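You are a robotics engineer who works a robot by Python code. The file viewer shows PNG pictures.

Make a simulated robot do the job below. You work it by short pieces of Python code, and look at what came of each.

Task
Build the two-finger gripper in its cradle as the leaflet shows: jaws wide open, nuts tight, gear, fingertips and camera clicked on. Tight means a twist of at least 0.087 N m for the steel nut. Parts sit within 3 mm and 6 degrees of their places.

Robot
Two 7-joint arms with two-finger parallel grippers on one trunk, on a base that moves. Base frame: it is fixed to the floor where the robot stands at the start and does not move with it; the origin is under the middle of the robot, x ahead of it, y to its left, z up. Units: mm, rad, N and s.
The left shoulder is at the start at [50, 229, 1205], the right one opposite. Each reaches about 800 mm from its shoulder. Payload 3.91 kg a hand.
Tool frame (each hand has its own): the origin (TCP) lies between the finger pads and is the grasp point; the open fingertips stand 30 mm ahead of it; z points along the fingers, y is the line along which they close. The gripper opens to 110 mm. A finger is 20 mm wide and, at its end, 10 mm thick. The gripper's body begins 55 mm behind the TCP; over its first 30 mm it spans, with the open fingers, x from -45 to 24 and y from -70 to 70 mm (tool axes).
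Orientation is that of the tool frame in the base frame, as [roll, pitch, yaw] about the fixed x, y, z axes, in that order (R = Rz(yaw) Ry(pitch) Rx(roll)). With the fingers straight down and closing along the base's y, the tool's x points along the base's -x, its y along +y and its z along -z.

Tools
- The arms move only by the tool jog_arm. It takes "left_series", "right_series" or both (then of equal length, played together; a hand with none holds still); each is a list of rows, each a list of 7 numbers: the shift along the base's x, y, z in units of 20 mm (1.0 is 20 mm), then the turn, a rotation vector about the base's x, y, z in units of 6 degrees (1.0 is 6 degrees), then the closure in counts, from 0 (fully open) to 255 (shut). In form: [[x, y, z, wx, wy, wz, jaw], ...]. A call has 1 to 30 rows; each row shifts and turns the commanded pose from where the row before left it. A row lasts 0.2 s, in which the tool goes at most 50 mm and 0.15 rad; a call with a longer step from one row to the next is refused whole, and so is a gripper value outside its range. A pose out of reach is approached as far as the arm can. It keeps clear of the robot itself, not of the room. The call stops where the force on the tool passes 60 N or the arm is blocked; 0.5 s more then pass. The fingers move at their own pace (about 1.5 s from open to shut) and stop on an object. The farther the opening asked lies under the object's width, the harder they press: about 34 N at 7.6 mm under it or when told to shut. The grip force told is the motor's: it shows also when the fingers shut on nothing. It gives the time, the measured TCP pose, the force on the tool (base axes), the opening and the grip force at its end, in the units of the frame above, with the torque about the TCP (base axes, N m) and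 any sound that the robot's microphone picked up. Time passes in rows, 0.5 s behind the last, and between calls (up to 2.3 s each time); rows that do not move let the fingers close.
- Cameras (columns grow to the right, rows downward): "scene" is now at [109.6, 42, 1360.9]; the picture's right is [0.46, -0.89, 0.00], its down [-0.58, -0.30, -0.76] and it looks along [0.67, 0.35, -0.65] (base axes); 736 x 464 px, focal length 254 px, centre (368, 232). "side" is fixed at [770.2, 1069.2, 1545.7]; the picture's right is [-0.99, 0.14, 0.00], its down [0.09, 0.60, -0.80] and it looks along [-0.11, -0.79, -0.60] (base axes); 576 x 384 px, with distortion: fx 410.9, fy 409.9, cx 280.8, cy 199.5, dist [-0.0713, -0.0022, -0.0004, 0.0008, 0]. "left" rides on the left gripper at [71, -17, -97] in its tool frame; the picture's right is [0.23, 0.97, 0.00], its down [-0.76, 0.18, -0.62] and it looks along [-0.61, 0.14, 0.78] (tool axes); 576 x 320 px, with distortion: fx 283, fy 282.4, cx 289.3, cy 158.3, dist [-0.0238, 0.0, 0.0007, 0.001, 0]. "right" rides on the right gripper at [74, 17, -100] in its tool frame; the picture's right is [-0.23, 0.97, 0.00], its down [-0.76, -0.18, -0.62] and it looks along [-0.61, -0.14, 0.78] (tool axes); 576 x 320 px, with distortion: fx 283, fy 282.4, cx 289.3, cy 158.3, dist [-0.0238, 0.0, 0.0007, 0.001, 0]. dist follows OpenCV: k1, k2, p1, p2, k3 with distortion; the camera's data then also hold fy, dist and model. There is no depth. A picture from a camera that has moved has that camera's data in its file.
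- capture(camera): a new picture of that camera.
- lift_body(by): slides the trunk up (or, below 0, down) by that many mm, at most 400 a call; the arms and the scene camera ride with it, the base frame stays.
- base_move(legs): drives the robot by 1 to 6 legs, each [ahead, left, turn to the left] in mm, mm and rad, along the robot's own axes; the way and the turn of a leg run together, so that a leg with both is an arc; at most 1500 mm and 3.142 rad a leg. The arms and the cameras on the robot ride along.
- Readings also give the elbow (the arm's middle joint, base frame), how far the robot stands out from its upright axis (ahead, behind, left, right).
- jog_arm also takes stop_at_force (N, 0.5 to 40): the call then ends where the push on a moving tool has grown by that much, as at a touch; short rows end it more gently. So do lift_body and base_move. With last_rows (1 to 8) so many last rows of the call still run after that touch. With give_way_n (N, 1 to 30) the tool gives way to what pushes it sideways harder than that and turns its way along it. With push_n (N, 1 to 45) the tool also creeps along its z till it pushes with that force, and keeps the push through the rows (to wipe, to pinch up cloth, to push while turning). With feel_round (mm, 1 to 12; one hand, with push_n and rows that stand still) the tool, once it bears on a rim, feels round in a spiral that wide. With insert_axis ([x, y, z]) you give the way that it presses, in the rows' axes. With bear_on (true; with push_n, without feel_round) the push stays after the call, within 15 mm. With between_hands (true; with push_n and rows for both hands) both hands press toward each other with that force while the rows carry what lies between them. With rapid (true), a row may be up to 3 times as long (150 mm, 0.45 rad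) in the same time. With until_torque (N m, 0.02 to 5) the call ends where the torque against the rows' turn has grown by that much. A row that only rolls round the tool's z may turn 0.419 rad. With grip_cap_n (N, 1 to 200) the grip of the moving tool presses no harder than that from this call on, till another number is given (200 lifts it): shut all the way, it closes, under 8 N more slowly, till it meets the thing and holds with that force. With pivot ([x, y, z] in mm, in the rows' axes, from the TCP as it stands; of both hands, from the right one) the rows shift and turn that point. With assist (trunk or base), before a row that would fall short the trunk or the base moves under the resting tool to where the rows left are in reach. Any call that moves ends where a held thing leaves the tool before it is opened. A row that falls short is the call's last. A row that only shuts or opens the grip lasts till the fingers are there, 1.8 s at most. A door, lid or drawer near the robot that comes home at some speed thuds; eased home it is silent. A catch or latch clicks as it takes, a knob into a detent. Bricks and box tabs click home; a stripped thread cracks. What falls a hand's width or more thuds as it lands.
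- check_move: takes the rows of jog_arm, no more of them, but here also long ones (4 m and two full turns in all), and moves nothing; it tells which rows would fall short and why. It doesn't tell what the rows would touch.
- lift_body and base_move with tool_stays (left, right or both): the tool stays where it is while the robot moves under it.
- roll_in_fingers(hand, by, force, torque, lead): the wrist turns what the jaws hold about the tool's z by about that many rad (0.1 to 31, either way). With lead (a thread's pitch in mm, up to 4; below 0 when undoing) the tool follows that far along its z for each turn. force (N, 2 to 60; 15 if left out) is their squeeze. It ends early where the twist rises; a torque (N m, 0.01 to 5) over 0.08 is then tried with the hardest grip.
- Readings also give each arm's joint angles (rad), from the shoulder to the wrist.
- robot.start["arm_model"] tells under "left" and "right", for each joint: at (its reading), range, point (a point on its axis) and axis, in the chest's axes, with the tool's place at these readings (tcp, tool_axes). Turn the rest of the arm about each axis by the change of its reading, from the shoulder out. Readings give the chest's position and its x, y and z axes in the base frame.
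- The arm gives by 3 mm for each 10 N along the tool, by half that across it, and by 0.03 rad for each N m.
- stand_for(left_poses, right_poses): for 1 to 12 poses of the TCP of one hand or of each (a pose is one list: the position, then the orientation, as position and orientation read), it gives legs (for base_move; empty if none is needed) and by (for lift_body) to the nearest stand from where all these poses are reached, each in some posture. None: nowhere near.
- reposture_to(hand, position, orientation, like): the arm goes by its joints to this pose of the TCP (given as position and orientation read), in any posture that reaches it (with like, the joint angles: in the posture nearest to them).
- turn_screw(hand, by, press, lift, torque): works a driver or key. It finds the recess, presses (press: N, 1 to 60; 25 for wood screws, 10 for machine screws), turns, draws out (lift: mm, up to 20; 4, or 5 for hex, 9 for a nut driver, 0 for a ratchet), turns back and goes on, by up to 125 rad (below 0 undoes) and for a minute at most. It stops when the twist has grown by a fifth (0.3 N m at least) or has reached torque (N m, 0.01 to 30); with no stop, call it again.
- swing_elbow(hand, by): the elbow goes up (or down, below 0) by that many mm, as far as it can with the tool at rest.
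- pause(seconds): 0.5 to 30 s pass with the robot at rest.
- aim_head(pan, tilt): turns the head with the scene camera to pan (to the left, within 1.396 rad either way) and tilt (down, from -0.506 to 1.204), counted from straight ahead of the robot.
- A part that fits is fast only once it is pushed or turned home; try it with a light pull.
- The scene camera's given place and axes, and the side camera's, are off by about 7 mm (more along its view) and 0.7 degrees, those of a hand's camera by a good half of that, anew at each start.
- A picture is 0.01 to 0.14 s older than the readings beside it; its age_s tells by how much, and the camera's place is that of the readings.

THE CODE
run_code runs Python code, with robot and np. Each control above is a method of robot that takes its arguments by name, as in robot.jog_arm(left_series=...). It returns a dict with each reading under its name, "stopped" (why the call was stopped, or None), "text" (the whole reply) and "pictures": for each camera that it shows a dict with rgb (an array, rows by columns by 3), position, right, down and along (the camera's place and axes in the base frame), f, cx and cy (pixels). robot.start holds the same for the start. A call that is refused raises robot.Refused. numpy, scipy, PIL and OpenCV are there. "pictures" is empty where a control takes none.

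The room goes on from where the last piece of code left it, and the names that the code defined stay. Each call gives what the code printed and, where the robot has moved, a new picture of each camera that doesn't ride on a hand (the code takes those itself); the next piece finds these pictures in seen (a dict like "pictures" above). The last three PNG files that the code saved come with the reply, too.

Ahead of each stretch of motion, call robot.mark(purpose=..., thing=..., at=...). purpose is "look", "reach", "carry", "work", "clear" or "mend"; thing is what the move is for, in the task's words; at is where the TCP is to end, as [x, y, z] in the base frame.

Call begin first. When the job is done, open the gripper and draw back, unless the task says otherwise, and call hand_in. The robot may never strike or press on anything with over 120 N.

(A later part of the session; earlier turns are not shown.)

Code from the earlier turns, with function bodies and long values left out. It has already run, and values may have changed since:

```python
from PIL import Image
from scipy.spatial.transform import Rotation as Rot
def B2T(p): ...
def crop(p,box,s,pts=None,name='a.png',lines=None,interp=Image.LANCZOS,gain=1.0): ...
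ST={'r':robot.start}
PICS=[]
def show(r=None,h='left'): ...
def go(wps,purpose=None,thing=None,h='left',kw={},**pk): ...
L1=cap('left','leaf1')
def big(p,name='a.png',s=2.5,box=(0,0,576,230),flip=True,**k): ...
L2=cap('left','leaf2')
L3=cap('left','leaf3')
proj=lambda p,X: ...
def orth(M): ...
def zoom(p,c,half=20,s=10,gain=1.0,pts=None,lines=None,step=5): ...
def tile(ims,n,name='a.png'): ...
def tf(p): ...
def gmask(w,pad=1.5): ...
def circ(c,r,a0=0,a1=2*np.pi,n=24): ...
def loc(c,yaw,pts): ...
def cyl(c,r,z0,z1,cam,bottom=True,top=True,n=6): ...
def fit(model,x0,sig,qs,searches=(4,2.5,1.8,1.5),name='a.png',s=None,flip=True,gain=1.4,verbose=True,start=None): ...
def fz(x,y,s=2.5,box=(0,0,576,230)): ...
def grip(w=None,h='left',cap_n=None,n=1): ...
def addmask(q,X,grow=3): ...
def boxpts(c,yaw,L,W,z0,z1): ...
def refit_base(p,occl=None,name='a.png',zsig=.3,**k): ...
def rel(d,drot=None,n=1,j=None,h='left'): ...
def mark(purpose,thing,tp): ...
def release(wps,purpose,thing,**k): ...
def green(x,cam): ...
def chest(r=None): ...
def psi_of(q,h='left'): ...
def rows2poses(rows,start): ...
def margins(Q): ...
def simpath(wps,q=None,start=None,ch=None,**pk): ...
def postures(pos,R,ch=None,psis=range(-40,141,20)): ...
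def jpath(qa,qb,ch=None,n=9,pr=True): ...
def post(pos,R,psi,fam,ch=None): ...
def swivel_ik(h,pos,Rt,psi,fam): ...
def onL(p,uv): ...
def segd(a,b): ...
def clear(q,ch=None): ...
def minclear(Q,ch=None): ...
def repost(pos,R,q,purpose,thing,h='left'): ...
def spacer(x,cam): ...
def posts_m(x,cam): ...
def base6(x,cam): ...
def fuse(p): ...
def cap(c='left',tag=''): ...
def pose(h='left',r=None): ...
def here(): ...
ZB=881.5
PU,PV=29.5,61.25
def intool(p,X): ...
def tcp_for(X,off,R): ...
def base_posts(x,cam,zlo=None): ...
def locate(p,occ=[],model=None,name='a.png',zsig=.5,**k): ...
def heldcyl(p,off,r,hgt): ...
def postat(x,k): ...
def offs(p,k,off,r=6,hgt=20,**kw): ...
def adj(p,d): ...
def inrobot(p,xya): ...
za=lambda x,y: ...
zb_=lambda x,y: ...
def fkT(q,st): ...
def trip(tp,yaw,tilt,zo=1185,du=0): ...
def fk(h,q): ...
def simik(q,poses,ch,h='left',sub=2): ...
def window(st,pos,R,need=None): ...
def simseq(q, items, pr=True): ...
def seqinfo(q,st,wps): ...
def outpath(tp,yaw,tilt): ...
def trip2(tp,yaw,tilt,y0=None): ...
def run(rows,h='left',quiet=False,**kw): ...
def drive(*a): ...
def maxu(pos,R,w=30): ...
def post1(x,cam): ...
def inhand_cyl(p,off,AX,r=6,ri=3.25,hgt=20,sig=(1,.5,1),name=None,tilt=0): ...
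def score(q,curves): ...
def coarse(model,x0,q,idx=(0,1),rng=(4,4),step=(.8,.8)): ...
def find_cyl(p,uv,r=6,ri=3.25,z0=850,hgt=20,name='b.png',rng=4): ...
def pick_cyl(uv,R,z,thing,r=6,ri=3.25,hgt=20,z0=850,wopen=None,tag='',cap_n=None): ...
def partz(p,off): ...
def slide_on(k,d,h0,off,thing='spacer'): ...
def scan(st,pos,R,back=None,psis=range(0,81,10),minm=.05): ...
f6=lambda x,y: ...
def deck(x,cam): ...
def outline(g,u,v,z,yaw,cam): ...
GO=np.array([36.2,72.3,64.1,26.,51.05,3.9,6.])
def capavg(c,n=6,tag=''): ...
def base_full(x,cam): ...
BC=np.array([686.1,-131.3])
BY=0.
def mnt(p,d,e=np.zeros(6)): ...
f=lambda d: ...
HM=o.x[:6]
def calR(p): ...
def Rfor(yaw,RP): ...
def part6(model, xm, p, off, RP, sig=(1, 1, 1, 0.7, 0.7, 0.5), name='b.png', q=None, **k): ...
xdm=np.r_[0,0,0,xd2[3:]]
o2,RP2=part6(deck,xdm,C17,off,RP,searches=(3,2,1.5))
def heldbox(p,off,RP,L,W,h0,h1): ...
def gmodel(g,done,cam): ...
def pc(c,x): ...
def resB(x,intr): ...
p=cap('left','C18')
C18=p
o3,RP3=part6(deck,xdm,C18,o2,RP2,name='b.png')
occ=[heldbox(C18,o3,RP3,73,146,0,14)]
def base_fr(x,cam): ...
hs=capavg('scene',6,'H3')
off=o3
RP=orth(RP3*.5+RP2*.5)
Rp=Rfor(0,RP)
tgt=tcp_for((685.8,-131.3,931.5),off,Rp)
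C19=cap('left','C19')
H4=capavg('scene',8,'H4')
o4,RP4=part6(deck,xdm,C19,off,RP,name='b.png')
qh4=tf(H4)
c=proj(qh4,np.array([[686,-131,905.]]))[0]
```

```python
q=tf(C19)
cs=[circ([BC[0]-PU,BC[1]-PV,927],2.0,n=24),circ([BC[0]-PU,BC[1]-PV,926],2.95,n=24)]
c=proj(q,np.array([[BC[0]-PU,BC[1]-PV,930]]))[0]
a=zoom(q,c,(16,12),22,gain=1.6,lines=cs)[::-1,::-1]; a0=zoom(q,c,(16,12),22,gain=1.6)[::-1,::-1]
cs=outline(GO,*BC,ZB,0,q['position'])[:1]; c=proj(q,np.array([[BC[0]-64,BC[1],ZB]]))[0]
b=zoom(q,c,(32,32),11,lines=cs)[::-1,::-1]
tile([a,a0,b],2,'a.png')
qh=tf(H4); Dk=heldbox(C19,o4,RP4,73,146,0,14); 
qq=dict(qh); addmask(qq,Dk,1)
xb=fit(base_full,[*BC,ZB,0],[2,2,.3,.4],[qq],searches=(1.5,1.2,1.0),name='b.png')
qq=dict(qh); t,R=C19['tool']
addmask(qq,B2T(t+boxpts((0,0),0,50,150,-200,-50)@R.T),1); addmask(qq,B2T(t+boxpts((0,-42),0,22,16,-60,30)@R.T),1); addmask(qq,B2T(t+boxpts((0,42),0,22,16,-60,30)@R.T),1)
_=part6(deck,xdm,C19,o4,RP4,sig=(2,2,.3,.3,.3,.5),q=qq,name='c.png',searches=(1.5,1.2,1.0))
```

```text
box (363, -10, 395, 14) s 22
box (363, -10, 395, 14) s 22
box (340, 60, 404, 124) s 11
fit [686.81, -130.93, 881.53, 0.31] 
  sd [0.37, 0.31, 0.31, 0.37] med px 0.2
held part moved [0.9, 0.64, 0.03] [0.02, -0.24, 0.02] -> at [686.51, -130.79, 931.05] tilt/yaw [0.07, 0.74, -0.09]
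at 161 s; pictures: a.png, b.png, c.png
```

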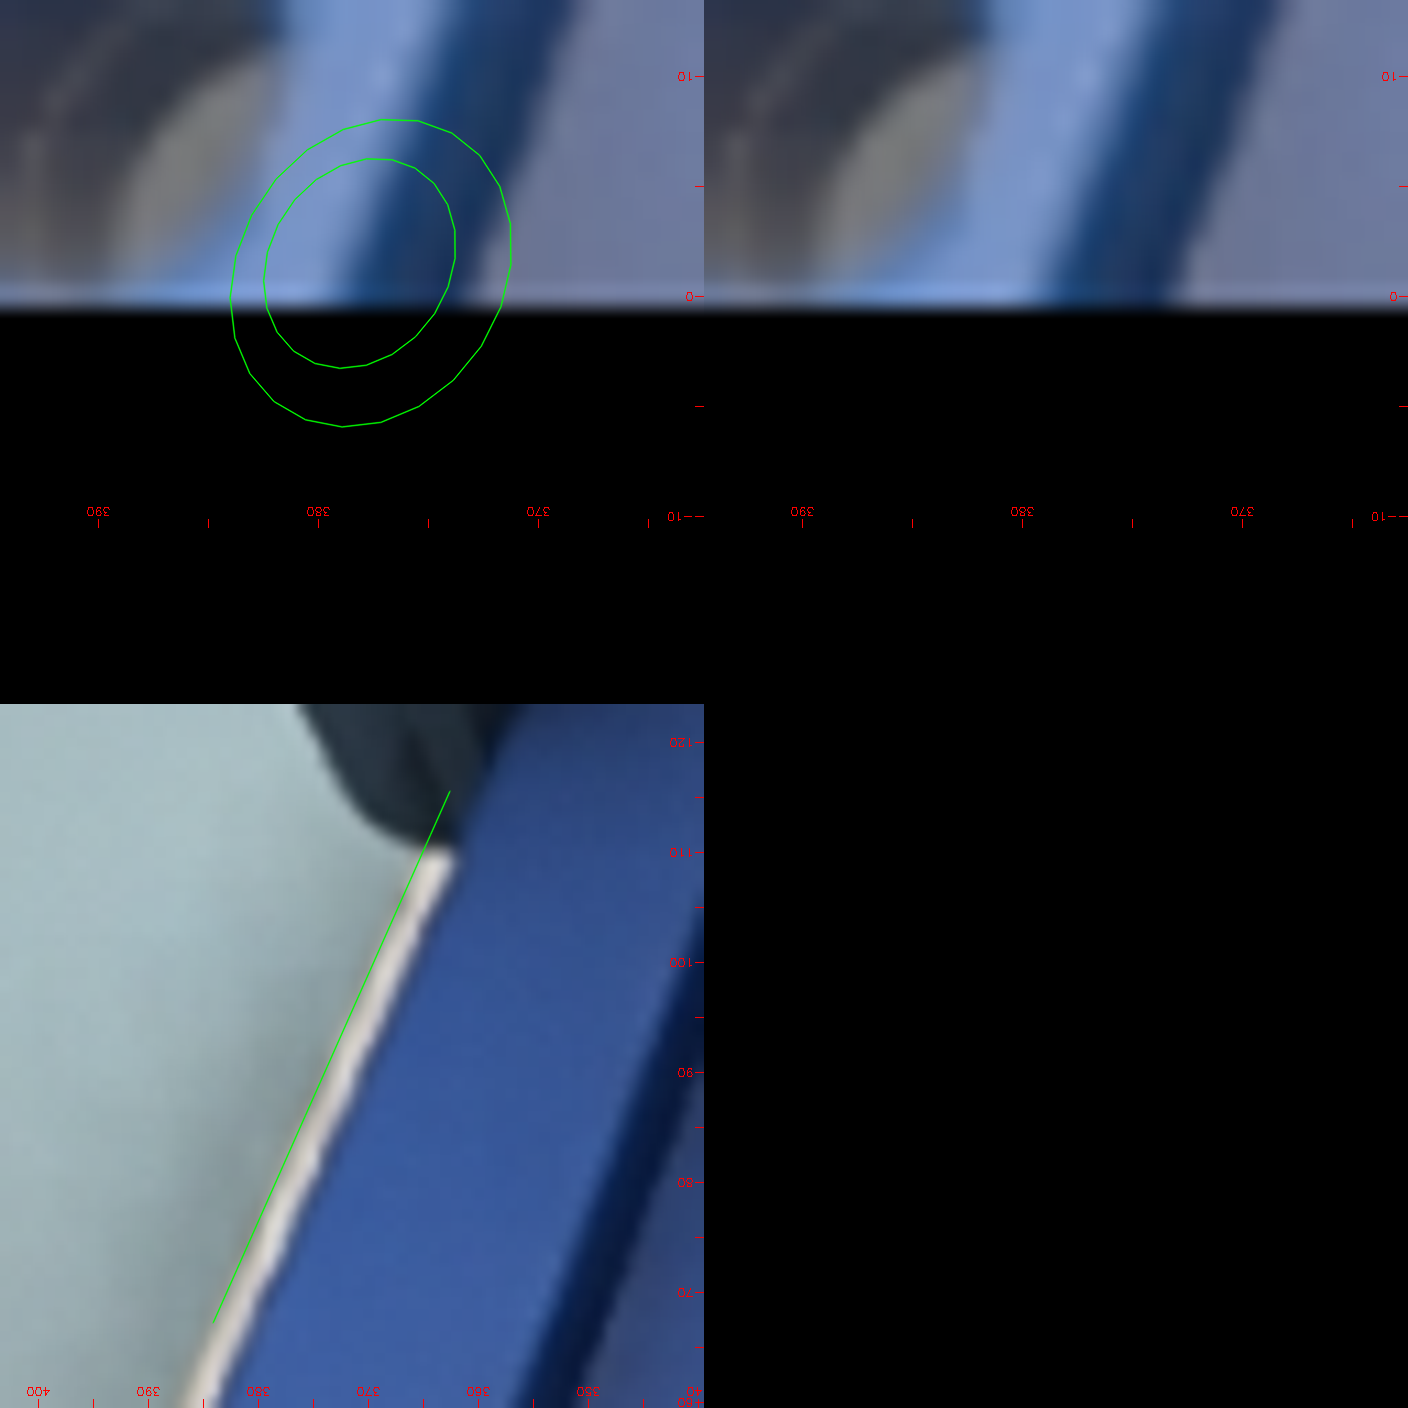

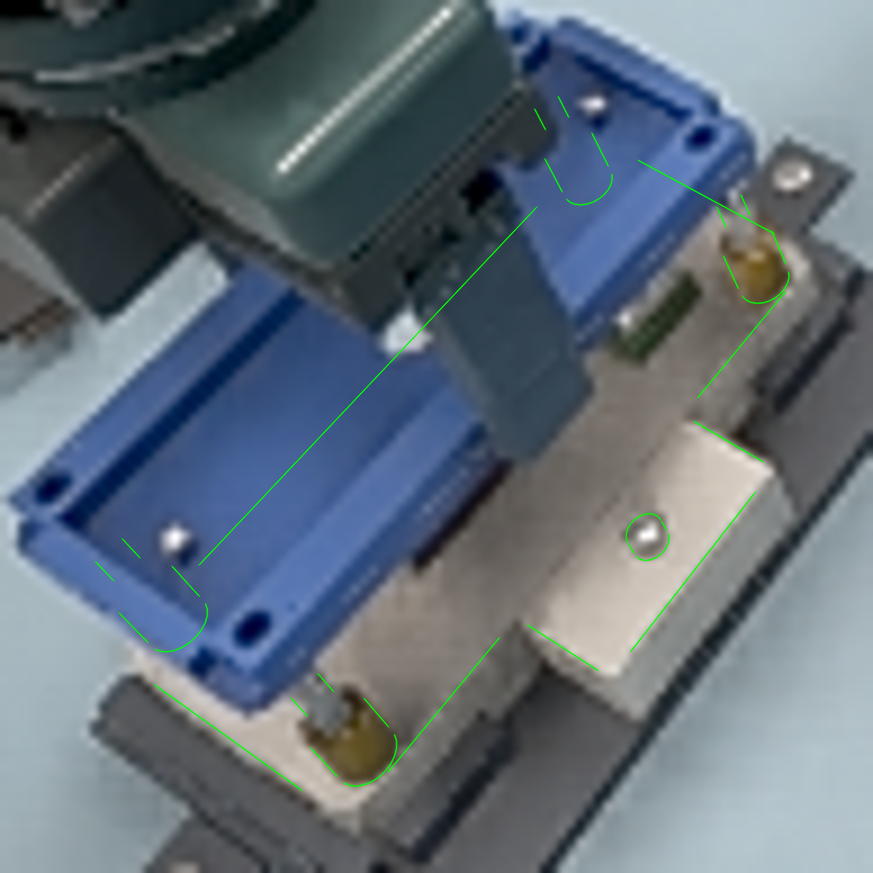

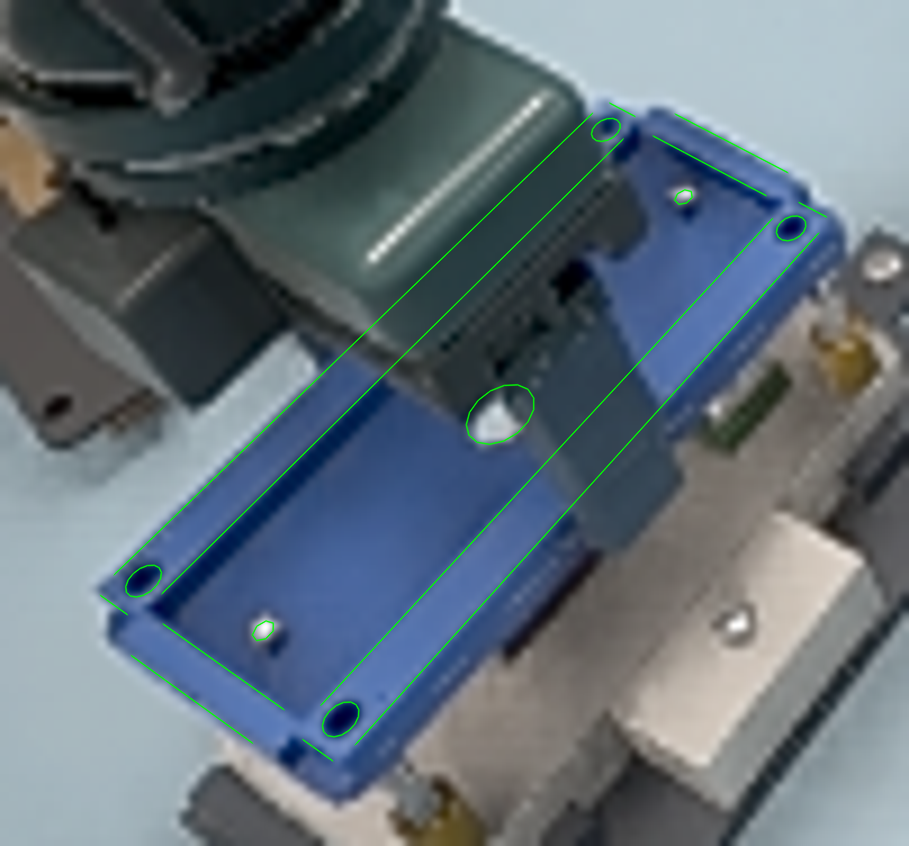

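```python
t=here(); mark('carry','deck',(686.8,-130.9,t[2]-29.5))
rows=rel((0.45,0.0,-2),drot=(0,-0.5,0.15),n=2)+rel((0,0,-10),n=5)+rel((0,0,-14),n=7)+rel((0,0,-6),n=4)
r=run(rows,stop_at_force=10,give_way_n=3)
C20=cap('left','C20'); o5,RP5=part6(deck,xdm,C20,o4,RP4,name=None); big(C20,'a.png',2.5,(0,0,576,320))
H5=capavg('scene',6,'H5'); q=tf(H5); c=proj(q,np.array([[686,-131,905.]]))[0]
Image.fromarray(zoom(q,c,(70,55),8,gain=1.3)).save('c.png')
```

```text
t=164.3 stop=None T=[ 684.3 -131.2  934.8] F=[0.9, -0.1, 5.0] M=[0.04, 0.17, -0.04] w=71.8 g=34.1 q=[1.124, 1.733, -1.768, 2.372, -2.026, 1.096, 0.744] elbT=[ 845.4   74.3 1270. ] chest=[279.6, 161.5, 1262.0]
  >> left joints allow a turn about the tool's z of: [3.665, -2.269]
  >> stops so far: 1
held part moved [-0.03, -0.0, -0.08] [0.25, 0.12, 0.04] -> at [685.35, -131.32, 902.54] tilt/yaw [0.28, 0.74, -0.11]
box (176, 280, 316, 390) s 8
at 164 s; pictures: scene, side, a.png, c.png
```

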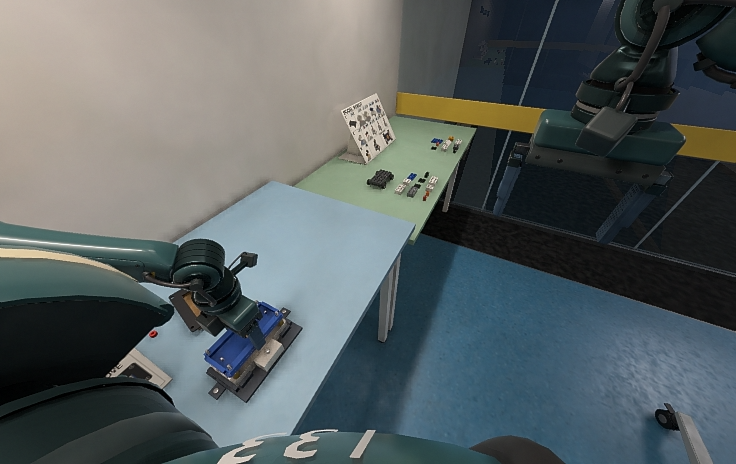

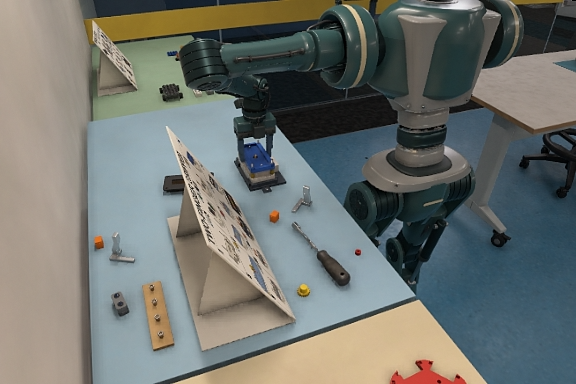

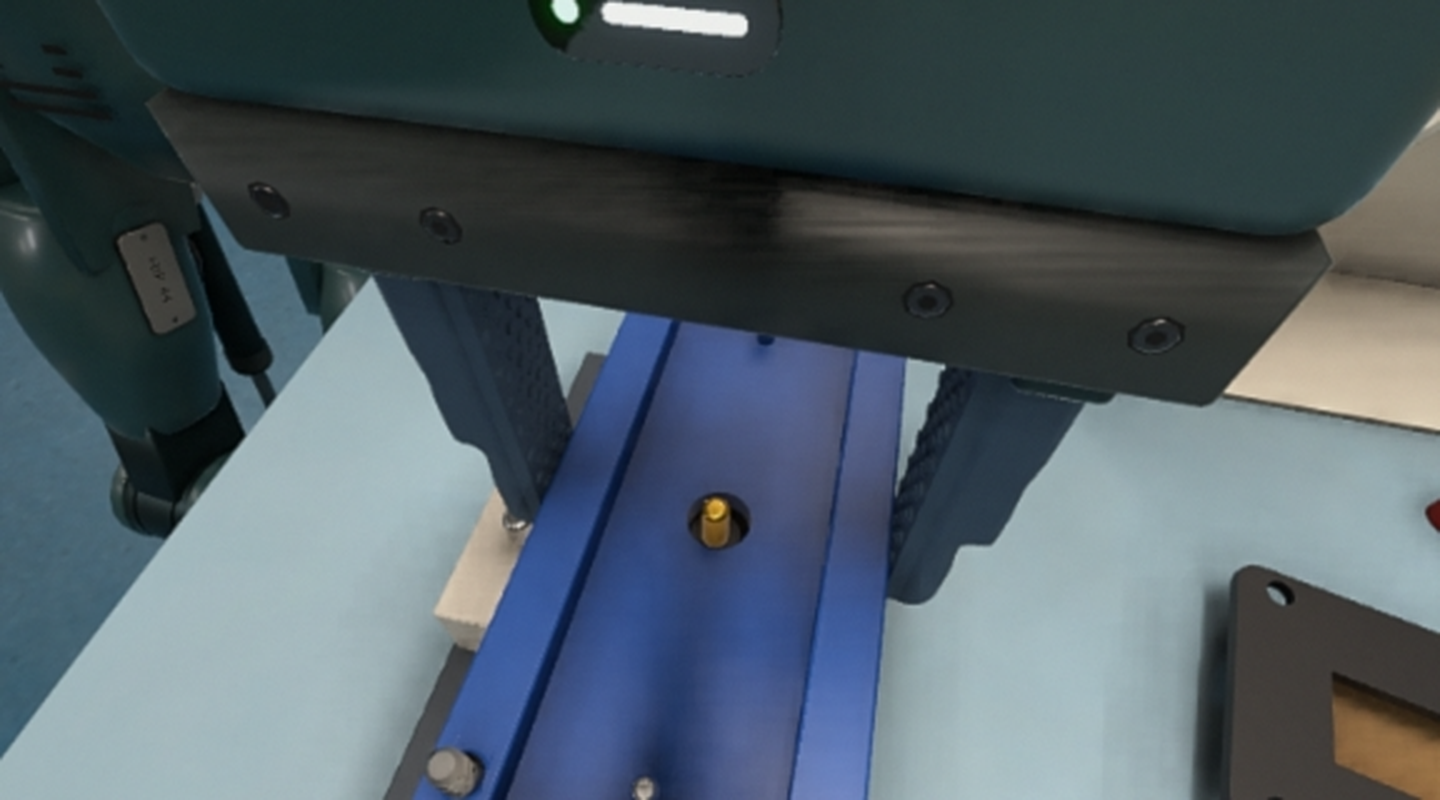

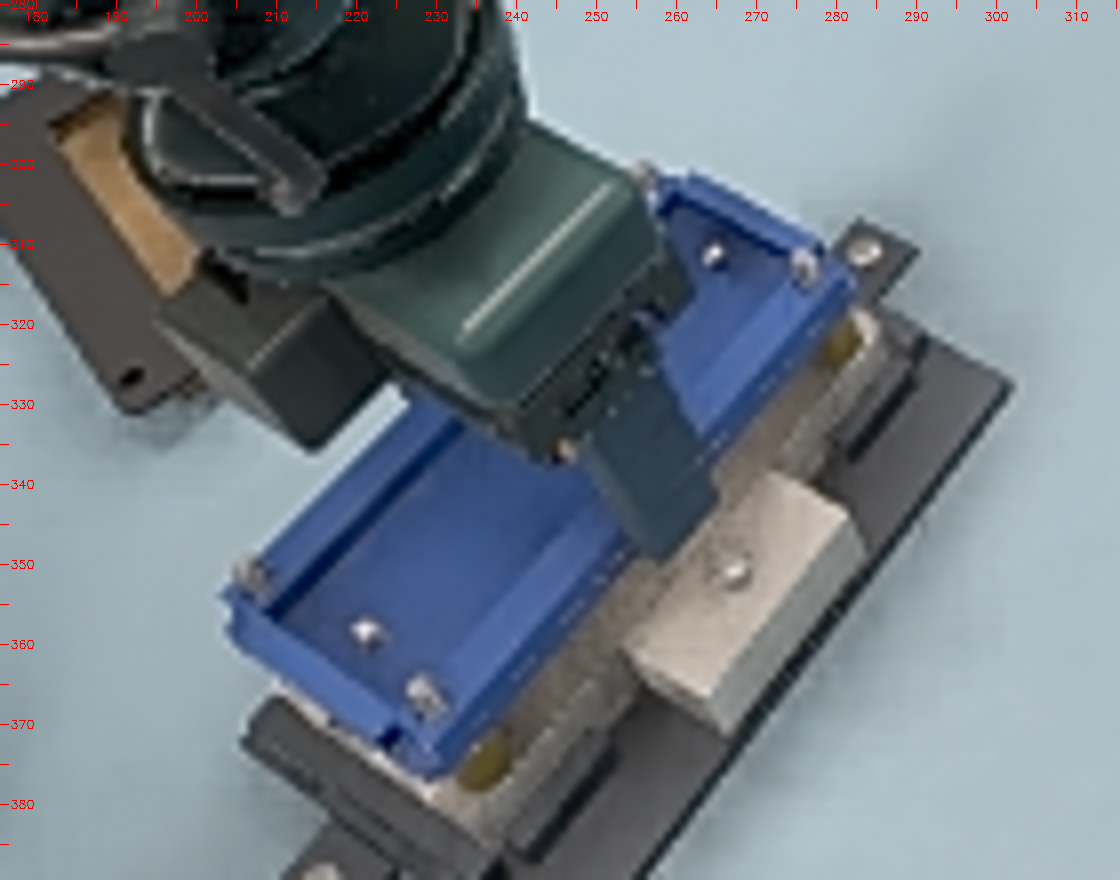

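```python
t=here(); mark('work','deck',(t[0],t[1],t[2]-1.2))
r=run(rel((0,0,-4),n=4),stop_at_force=8,give_way_n=3)
C21=cap('left','C21'); o5,RP5=part6(deck,xdm,C21,o4,RP4,name=None)
t=here(); mark('clear','deck',t)
grip(88)
C22=cap('left','C22'); o6,RP6=part6(deck,xdm,C22,o5,RP5,name='b.png')
print(robot.start['arm_model']['left'] if False else '')
print(pose('right')[0], B2T(pose('right')[0]))
```

```text
t=165.4 stop=stopped in row 3 (left hand): the force on the tool changed by as much as was asked; the commanded pose now lies on the row's line, as far along as the tool got T=[ 684.5 -131.2  934.6] F=[0.8, -0.5, 0.5] M=[-0.04, 0.07, 0.03] w=71.8 g=33.3 q=[1.124, 1.735, -1.766, 2.37, -2.021, 1.093, 0.738] elbT=[ 844.8   74.5 1271.9] chest=[279.8, 161.4, 1261.7]
  >> left joints allow a turn about the tool's z of: [3.665, -2.269]
  >> stops so far: 1
  >> stopped in row 3 (left hand): the force on the tool changed by as much as was asked; the commanded pose now lies on the row's line, as far along as the tool got
held part moved [0.01, -0.06, 0.02] [0.15, 0.11, 0.1] -> at [685.14, -131.39, 902.3] tilt/yaw [0.14, 0.94, -0.05]
t=165.9 stop=None T=[ 684.5 -131.1  934.6] F=[0.6, -0.6, -0.4] M=[0.03, 0.02, 0.01] w=87.8 g=0.1 q=[1.122, 1.735, -1.766, 2.37, -2.021, 1.091, 0.738] elbT=[ 844.8   74.5 1271.9] chest=[279.9, 161.3, 1261.8]
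  >> left joints allow a turn about the tool's z of: [3.665, -2.269]
  >> stops so far: 1
   read-cmd [-0.41, -0.56, -0.33]
held part moved [-0.14, -0.13, -0.11] [0.15, 0.13, -0.11] -> at [685.06, -131.42, 902.2] tilt/yaw [0.3, 1.08, -0.14]

[ 333.3 -294.8 1222.5] [ 259.1 -361.8 1222.5]
at 166 s; pictures: scene, side, b.png
```

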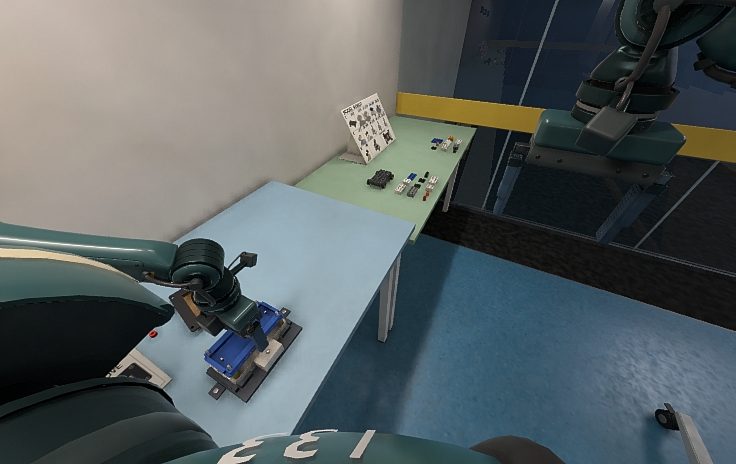

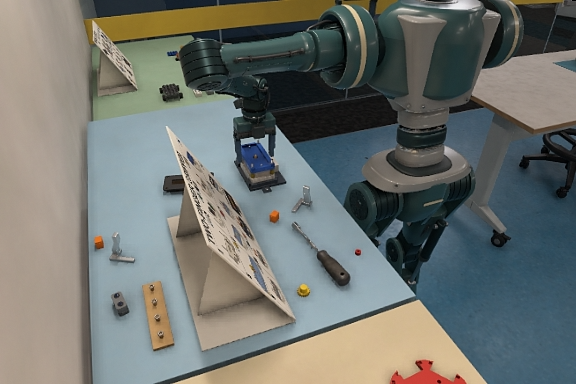

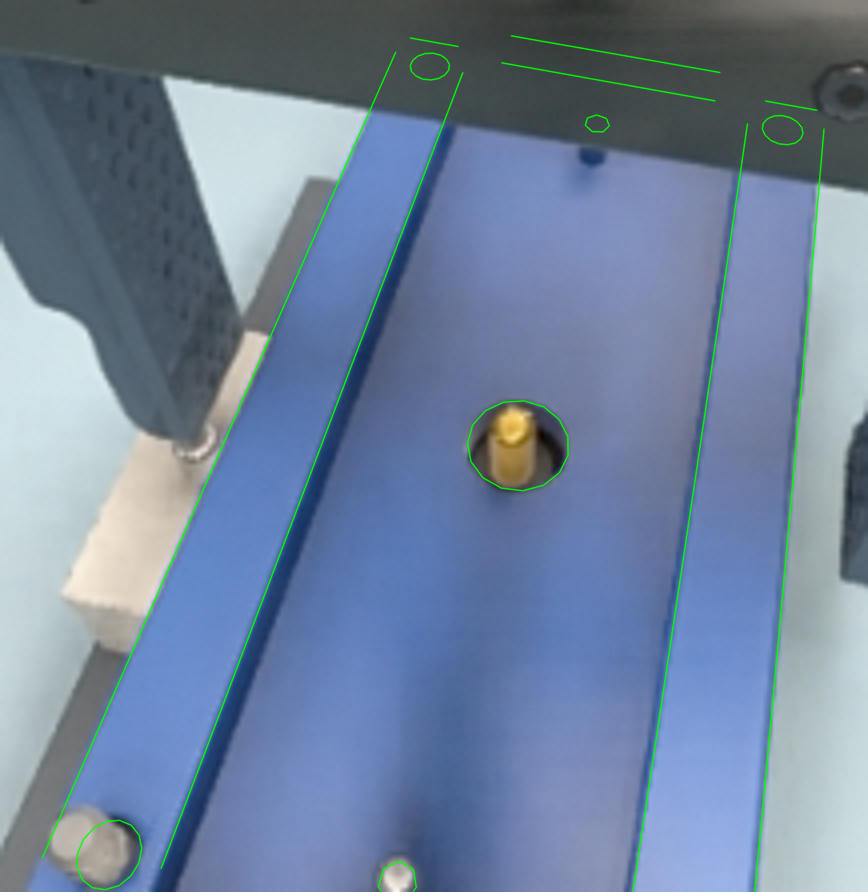

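```python
def views(X,half=45,cams=('left',)):
    out=[]
    for i,p in enumerate(PICS):
        if p.get('cam') not in cams: continue
        try: q=tf(p)
        except Exception as e: continue
        X=np.array(X,float); d=X-q['position']
        if d@q['along']<=0: continue
        if np.degrees(np.arccos(d@q['along']/np.linalg.norm(d)))>55: continue
        uv=proj(q,X[None])[0]; H,W=q['rgb'].shape[:2]
        if 0<uv[0]<W and 0<uv[1]<H:
            if p.get('cam')=='left':
                m=gmask(p['read']['left_gripper_width'])
                if m[int(uv[1]),int(uv[0])]==0: continue
            out.append((i,p.get('tag'),round(np.linalg.norm(d)),uv.round().tolist(),q['position'].round().tolist()))
    return out
for nm,X in dict(gear=(735,347,858),red1=(567,283,854),jaw1=(610,65,870),jaw2=(1110,100,870),or1=(710,95,860),or2=(1147,38,860)).items():
    print(nm); 
    for v_ in views(X): print('   ',v_)
big(L1,'a.png',2.5,(0,0,576,320)); big(L3,'b.png',2.5,(0,0,576,320))
```

```text
gear
    (4, 'toservo1', 342, [337.0, 167.0], [620.0, 140.0, 1105.0])
    (13, 'green_hover', 264, [526.0, 27.0], [600.0, 447.0, 1061.0])
    (28, 'behind1', 548, [476.0, 122.0], [1030.0, 153.0, 1277.0])
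red1
    (4, 'toservo1', 293, [472.0, 38.0], [620.0, 140.0, 1105.0])
    (5, 'toservo2', 279, [273.0, 149.0], [591.0, 117.0, 1077.0])
    (12, 'green_hover', 261, [237.0, 53.0], [652.0, 323.0, 1097.0])
    (13, 'green_hover', 267, [317.0, 159.0], [600.0, 447.0, 1061.0])
    (38, 'sp3_hover', 631, [545.0, 295.0], [1058.0, -57.0, 1059.0])
jaw1
    (0, 'standA', 483, [400.0, 38.0], [407.0, 38.0, 1307.0])
    (8, 'cradle1', 326, [64.0, 94.0], [763.0, -108.0, 1100.0])
    (9, 'cradle2', 291, [25.0, 120.0], [760.0, -105.0, 1052.0])
    (10, 'cradle3', 287, [18.0, 126.0], [761.0, -105.0, 1045.0])
    (17, 'sp1_pre', 179, [134.0, 133.0], [714.0, 0.0, 1001.0])
    (18, 'sp1_held', 179, [134.0, 134.0], [714.0, 1.0, 1001.0])
    (19, 'sp1_hover', 271, [111.0, 82.0], [732.0, -52.0, 1082.0])
    (20, 'sp1_down', 269, [102.0, 84.0], [732.0, -56.0, 1077.0])
    (21, 'sp1_b', 268, [106.0, 82.0], [730.0, -54.0, 1078.0])
    (22, 'sp1_down', 260, [98.0, 90.0], [731.0, -54.0, 1067.0])
    (23, 'sp1_down2', 234, [72.0, 113.0], [731.0, -53.0, 1032.0])
    (24, 'after_sp1', 295, [126.0, 69.0], [731.0, -55.0, 1111.0])
jaw2
    (0, 'standA', 830, [537.0, 190.0], [407.0, 38.0, 1307.0])
    (1, 'leaf1', 527, [229.0, 88.0], [736.0, 208.0, 1225.0])
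    (2, 'leaf2', 508, [227.0, 136.0], [695.0, 207.0, 1144.0])
    (4, 'toservo1', 545, [5.0, 170.0], [620.0, 140.0, 1105.0])
    (32, 'far1', 577, [367.0, 102.0], [757.0, -114.0, 1274.0])
    (38, 'sp3_hover', 251, [186.0, 150.0], [1058.0, -57.0, 1059.0])
or1
    (0, 'standA', 543, [448.0, 67.0], [407.0, 38.0, 1307.0])
    (12, 'green_hover', 334, [473.0, 124.0], [652.0, 323.0, 1097.0])
    (33, 'sp4_hover', 286, [495.0, 78.0], [606.0, -86.0, 1056.0])
    (34, 'sp4_hover2', 284, [498.0, 78.0], [608.0, -86.0, 1054.0])
    (35, 'sp4_hover3', 284, [498.0, 78.0], [608.0, -86.0, 1054.0])
    (36, 'sp4_down', 281, [503.0, 82.0], [608.0, -88.0, 1048.0])
    (37, 'sp4_down2', 258, [522.0, 115.0], [607.0, -86.0, 1011.0])
    (38, 'sp3_hover', 429, [573.0, 206.0], [1058.0, -57.0, 1059.0])
or2
    (0, 'standA', 864, [512.0, 208.0], [407.0, 38.0, 1307.0])
    (32, 'far1', 588, [329.0, 104.0], [757.0, -114.0, 1274.0])
    (38, 'sp3_hover', 238, [137.0, 65.0], [1058.0, -57.0, 1059.0])
    (39, 'sp3_pre', 189, [82.0, 91.0], [1054.0, -51.0, 998.0])
    (40, 'sp3_held', 189, [82.0, 91.0], [1054.0, -50.0, 998.0])
at 166 s; pictures: a.png, b.png
```

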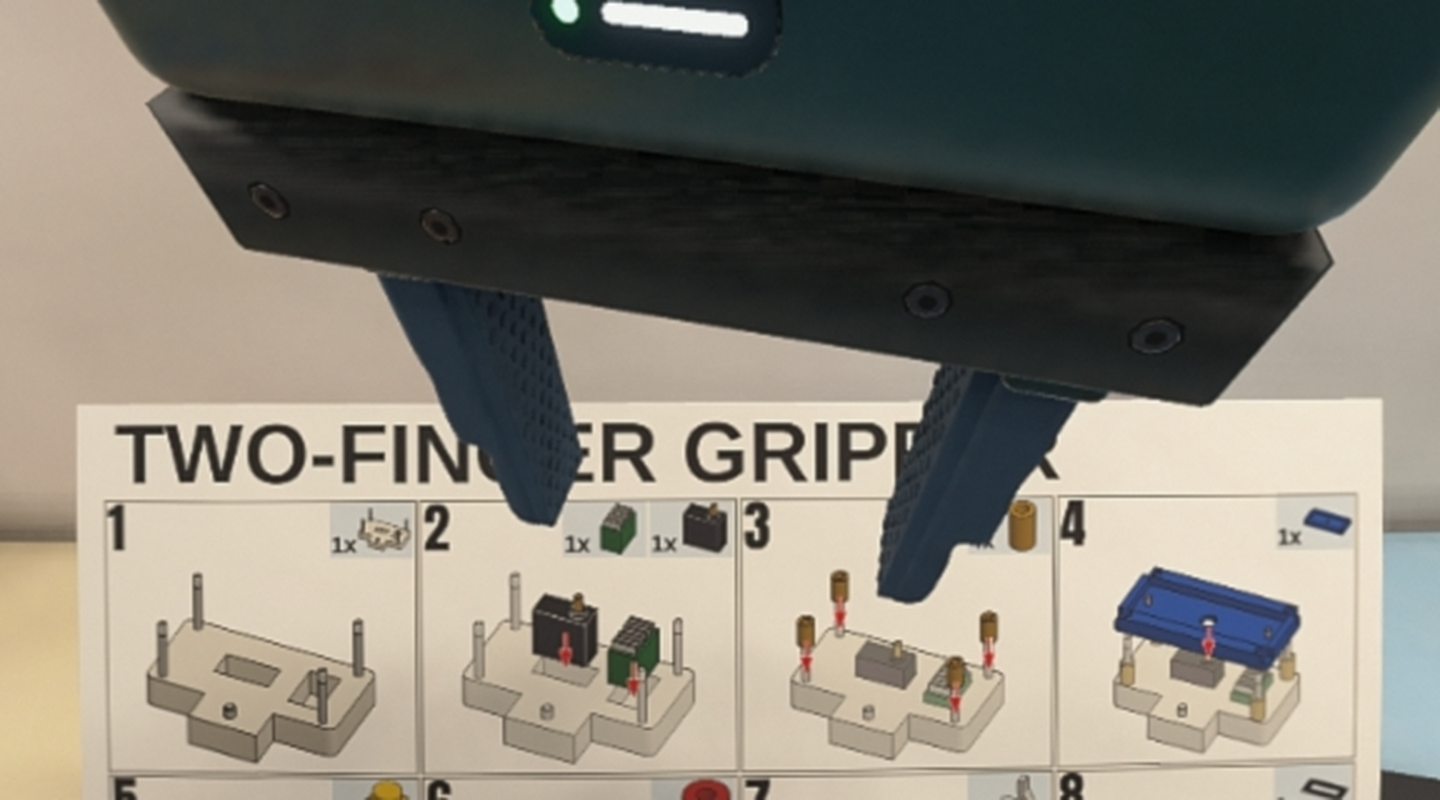

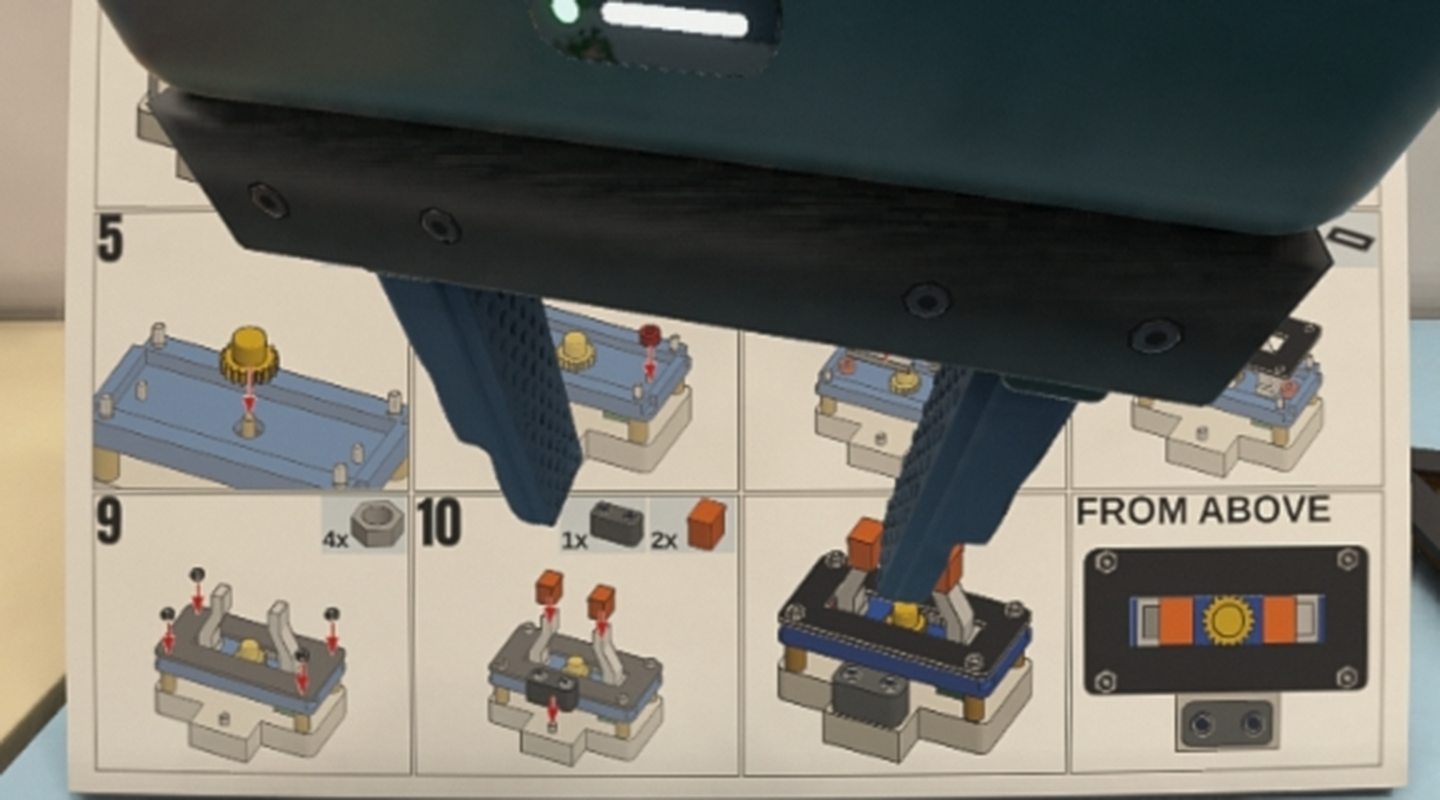

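```python
def zv(i,X,half,s=None,gain=1.3,**k):
    q=tf(PICS[i]) if isinstance(i,int) else i; c=proj(q,np.array([X],float))[0]
    s=s or 350//(half if np.isscalar(half) else max(half))
    hx,hy=(half,half) if np.isscalar(half) else half
    box=(int(c[0])-hx,int(c[1])-hy,int(c[0])+hx,int(c[1])+hy)
    im=crop(q,box,s,name=None,gain=gain,interp=Image.BICUBIC,**k); print(i if isinstance(i,int) else '',box,s)
    return np.ascontiguousarray(im[::-1,::-1]) if q.get('cam') in('left','right') else im
tile([zv(17,(610,65,875),70),zv(23,(610,65,875),70),zv(38,(1110,100,875),50),zv(0,(610,65,875),35)],2,'a.png')
def flipcrop(p,x,y,half,s):
    c=fz(x,y,2.5,(0,0,576,320)); box=(int(c[0])-half,int(c[1])-half,int(c[0])+half,int(c[1])+half)
    return crop(p,box,s,name=None,interp=Image.BICUBIC)[::-1,::-1]
tile([flipcrop(L2,905,640,50,7),flipcrop(L2,1225,640,50,7),flipcrop(L2,1030,530,16,21),flipcrop(L3,1225,620,58,6)],2,'b.png')
tile([zv(4,(735,347,858),22),zv(13,(735,347,858),25),zv(13,(567,283,854),22),zv(12,(710,95,860),22)],2,'c.png')
```

```text
17 (59, 68, 199, 208) 5
23 (-3, 46, 137, 186) 5
38 (134, 103, 234, 203) 7
0 (366, 4, 436, 74) 10
4 (314, 145, 358, 189) 15
13 (501, 1, 551, 51) 14
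13 (294, 136, 338, 180) 15
12 (451, 101, 495, 145) 15
at 166 s; pictures: a.png, b.png, c.png
```

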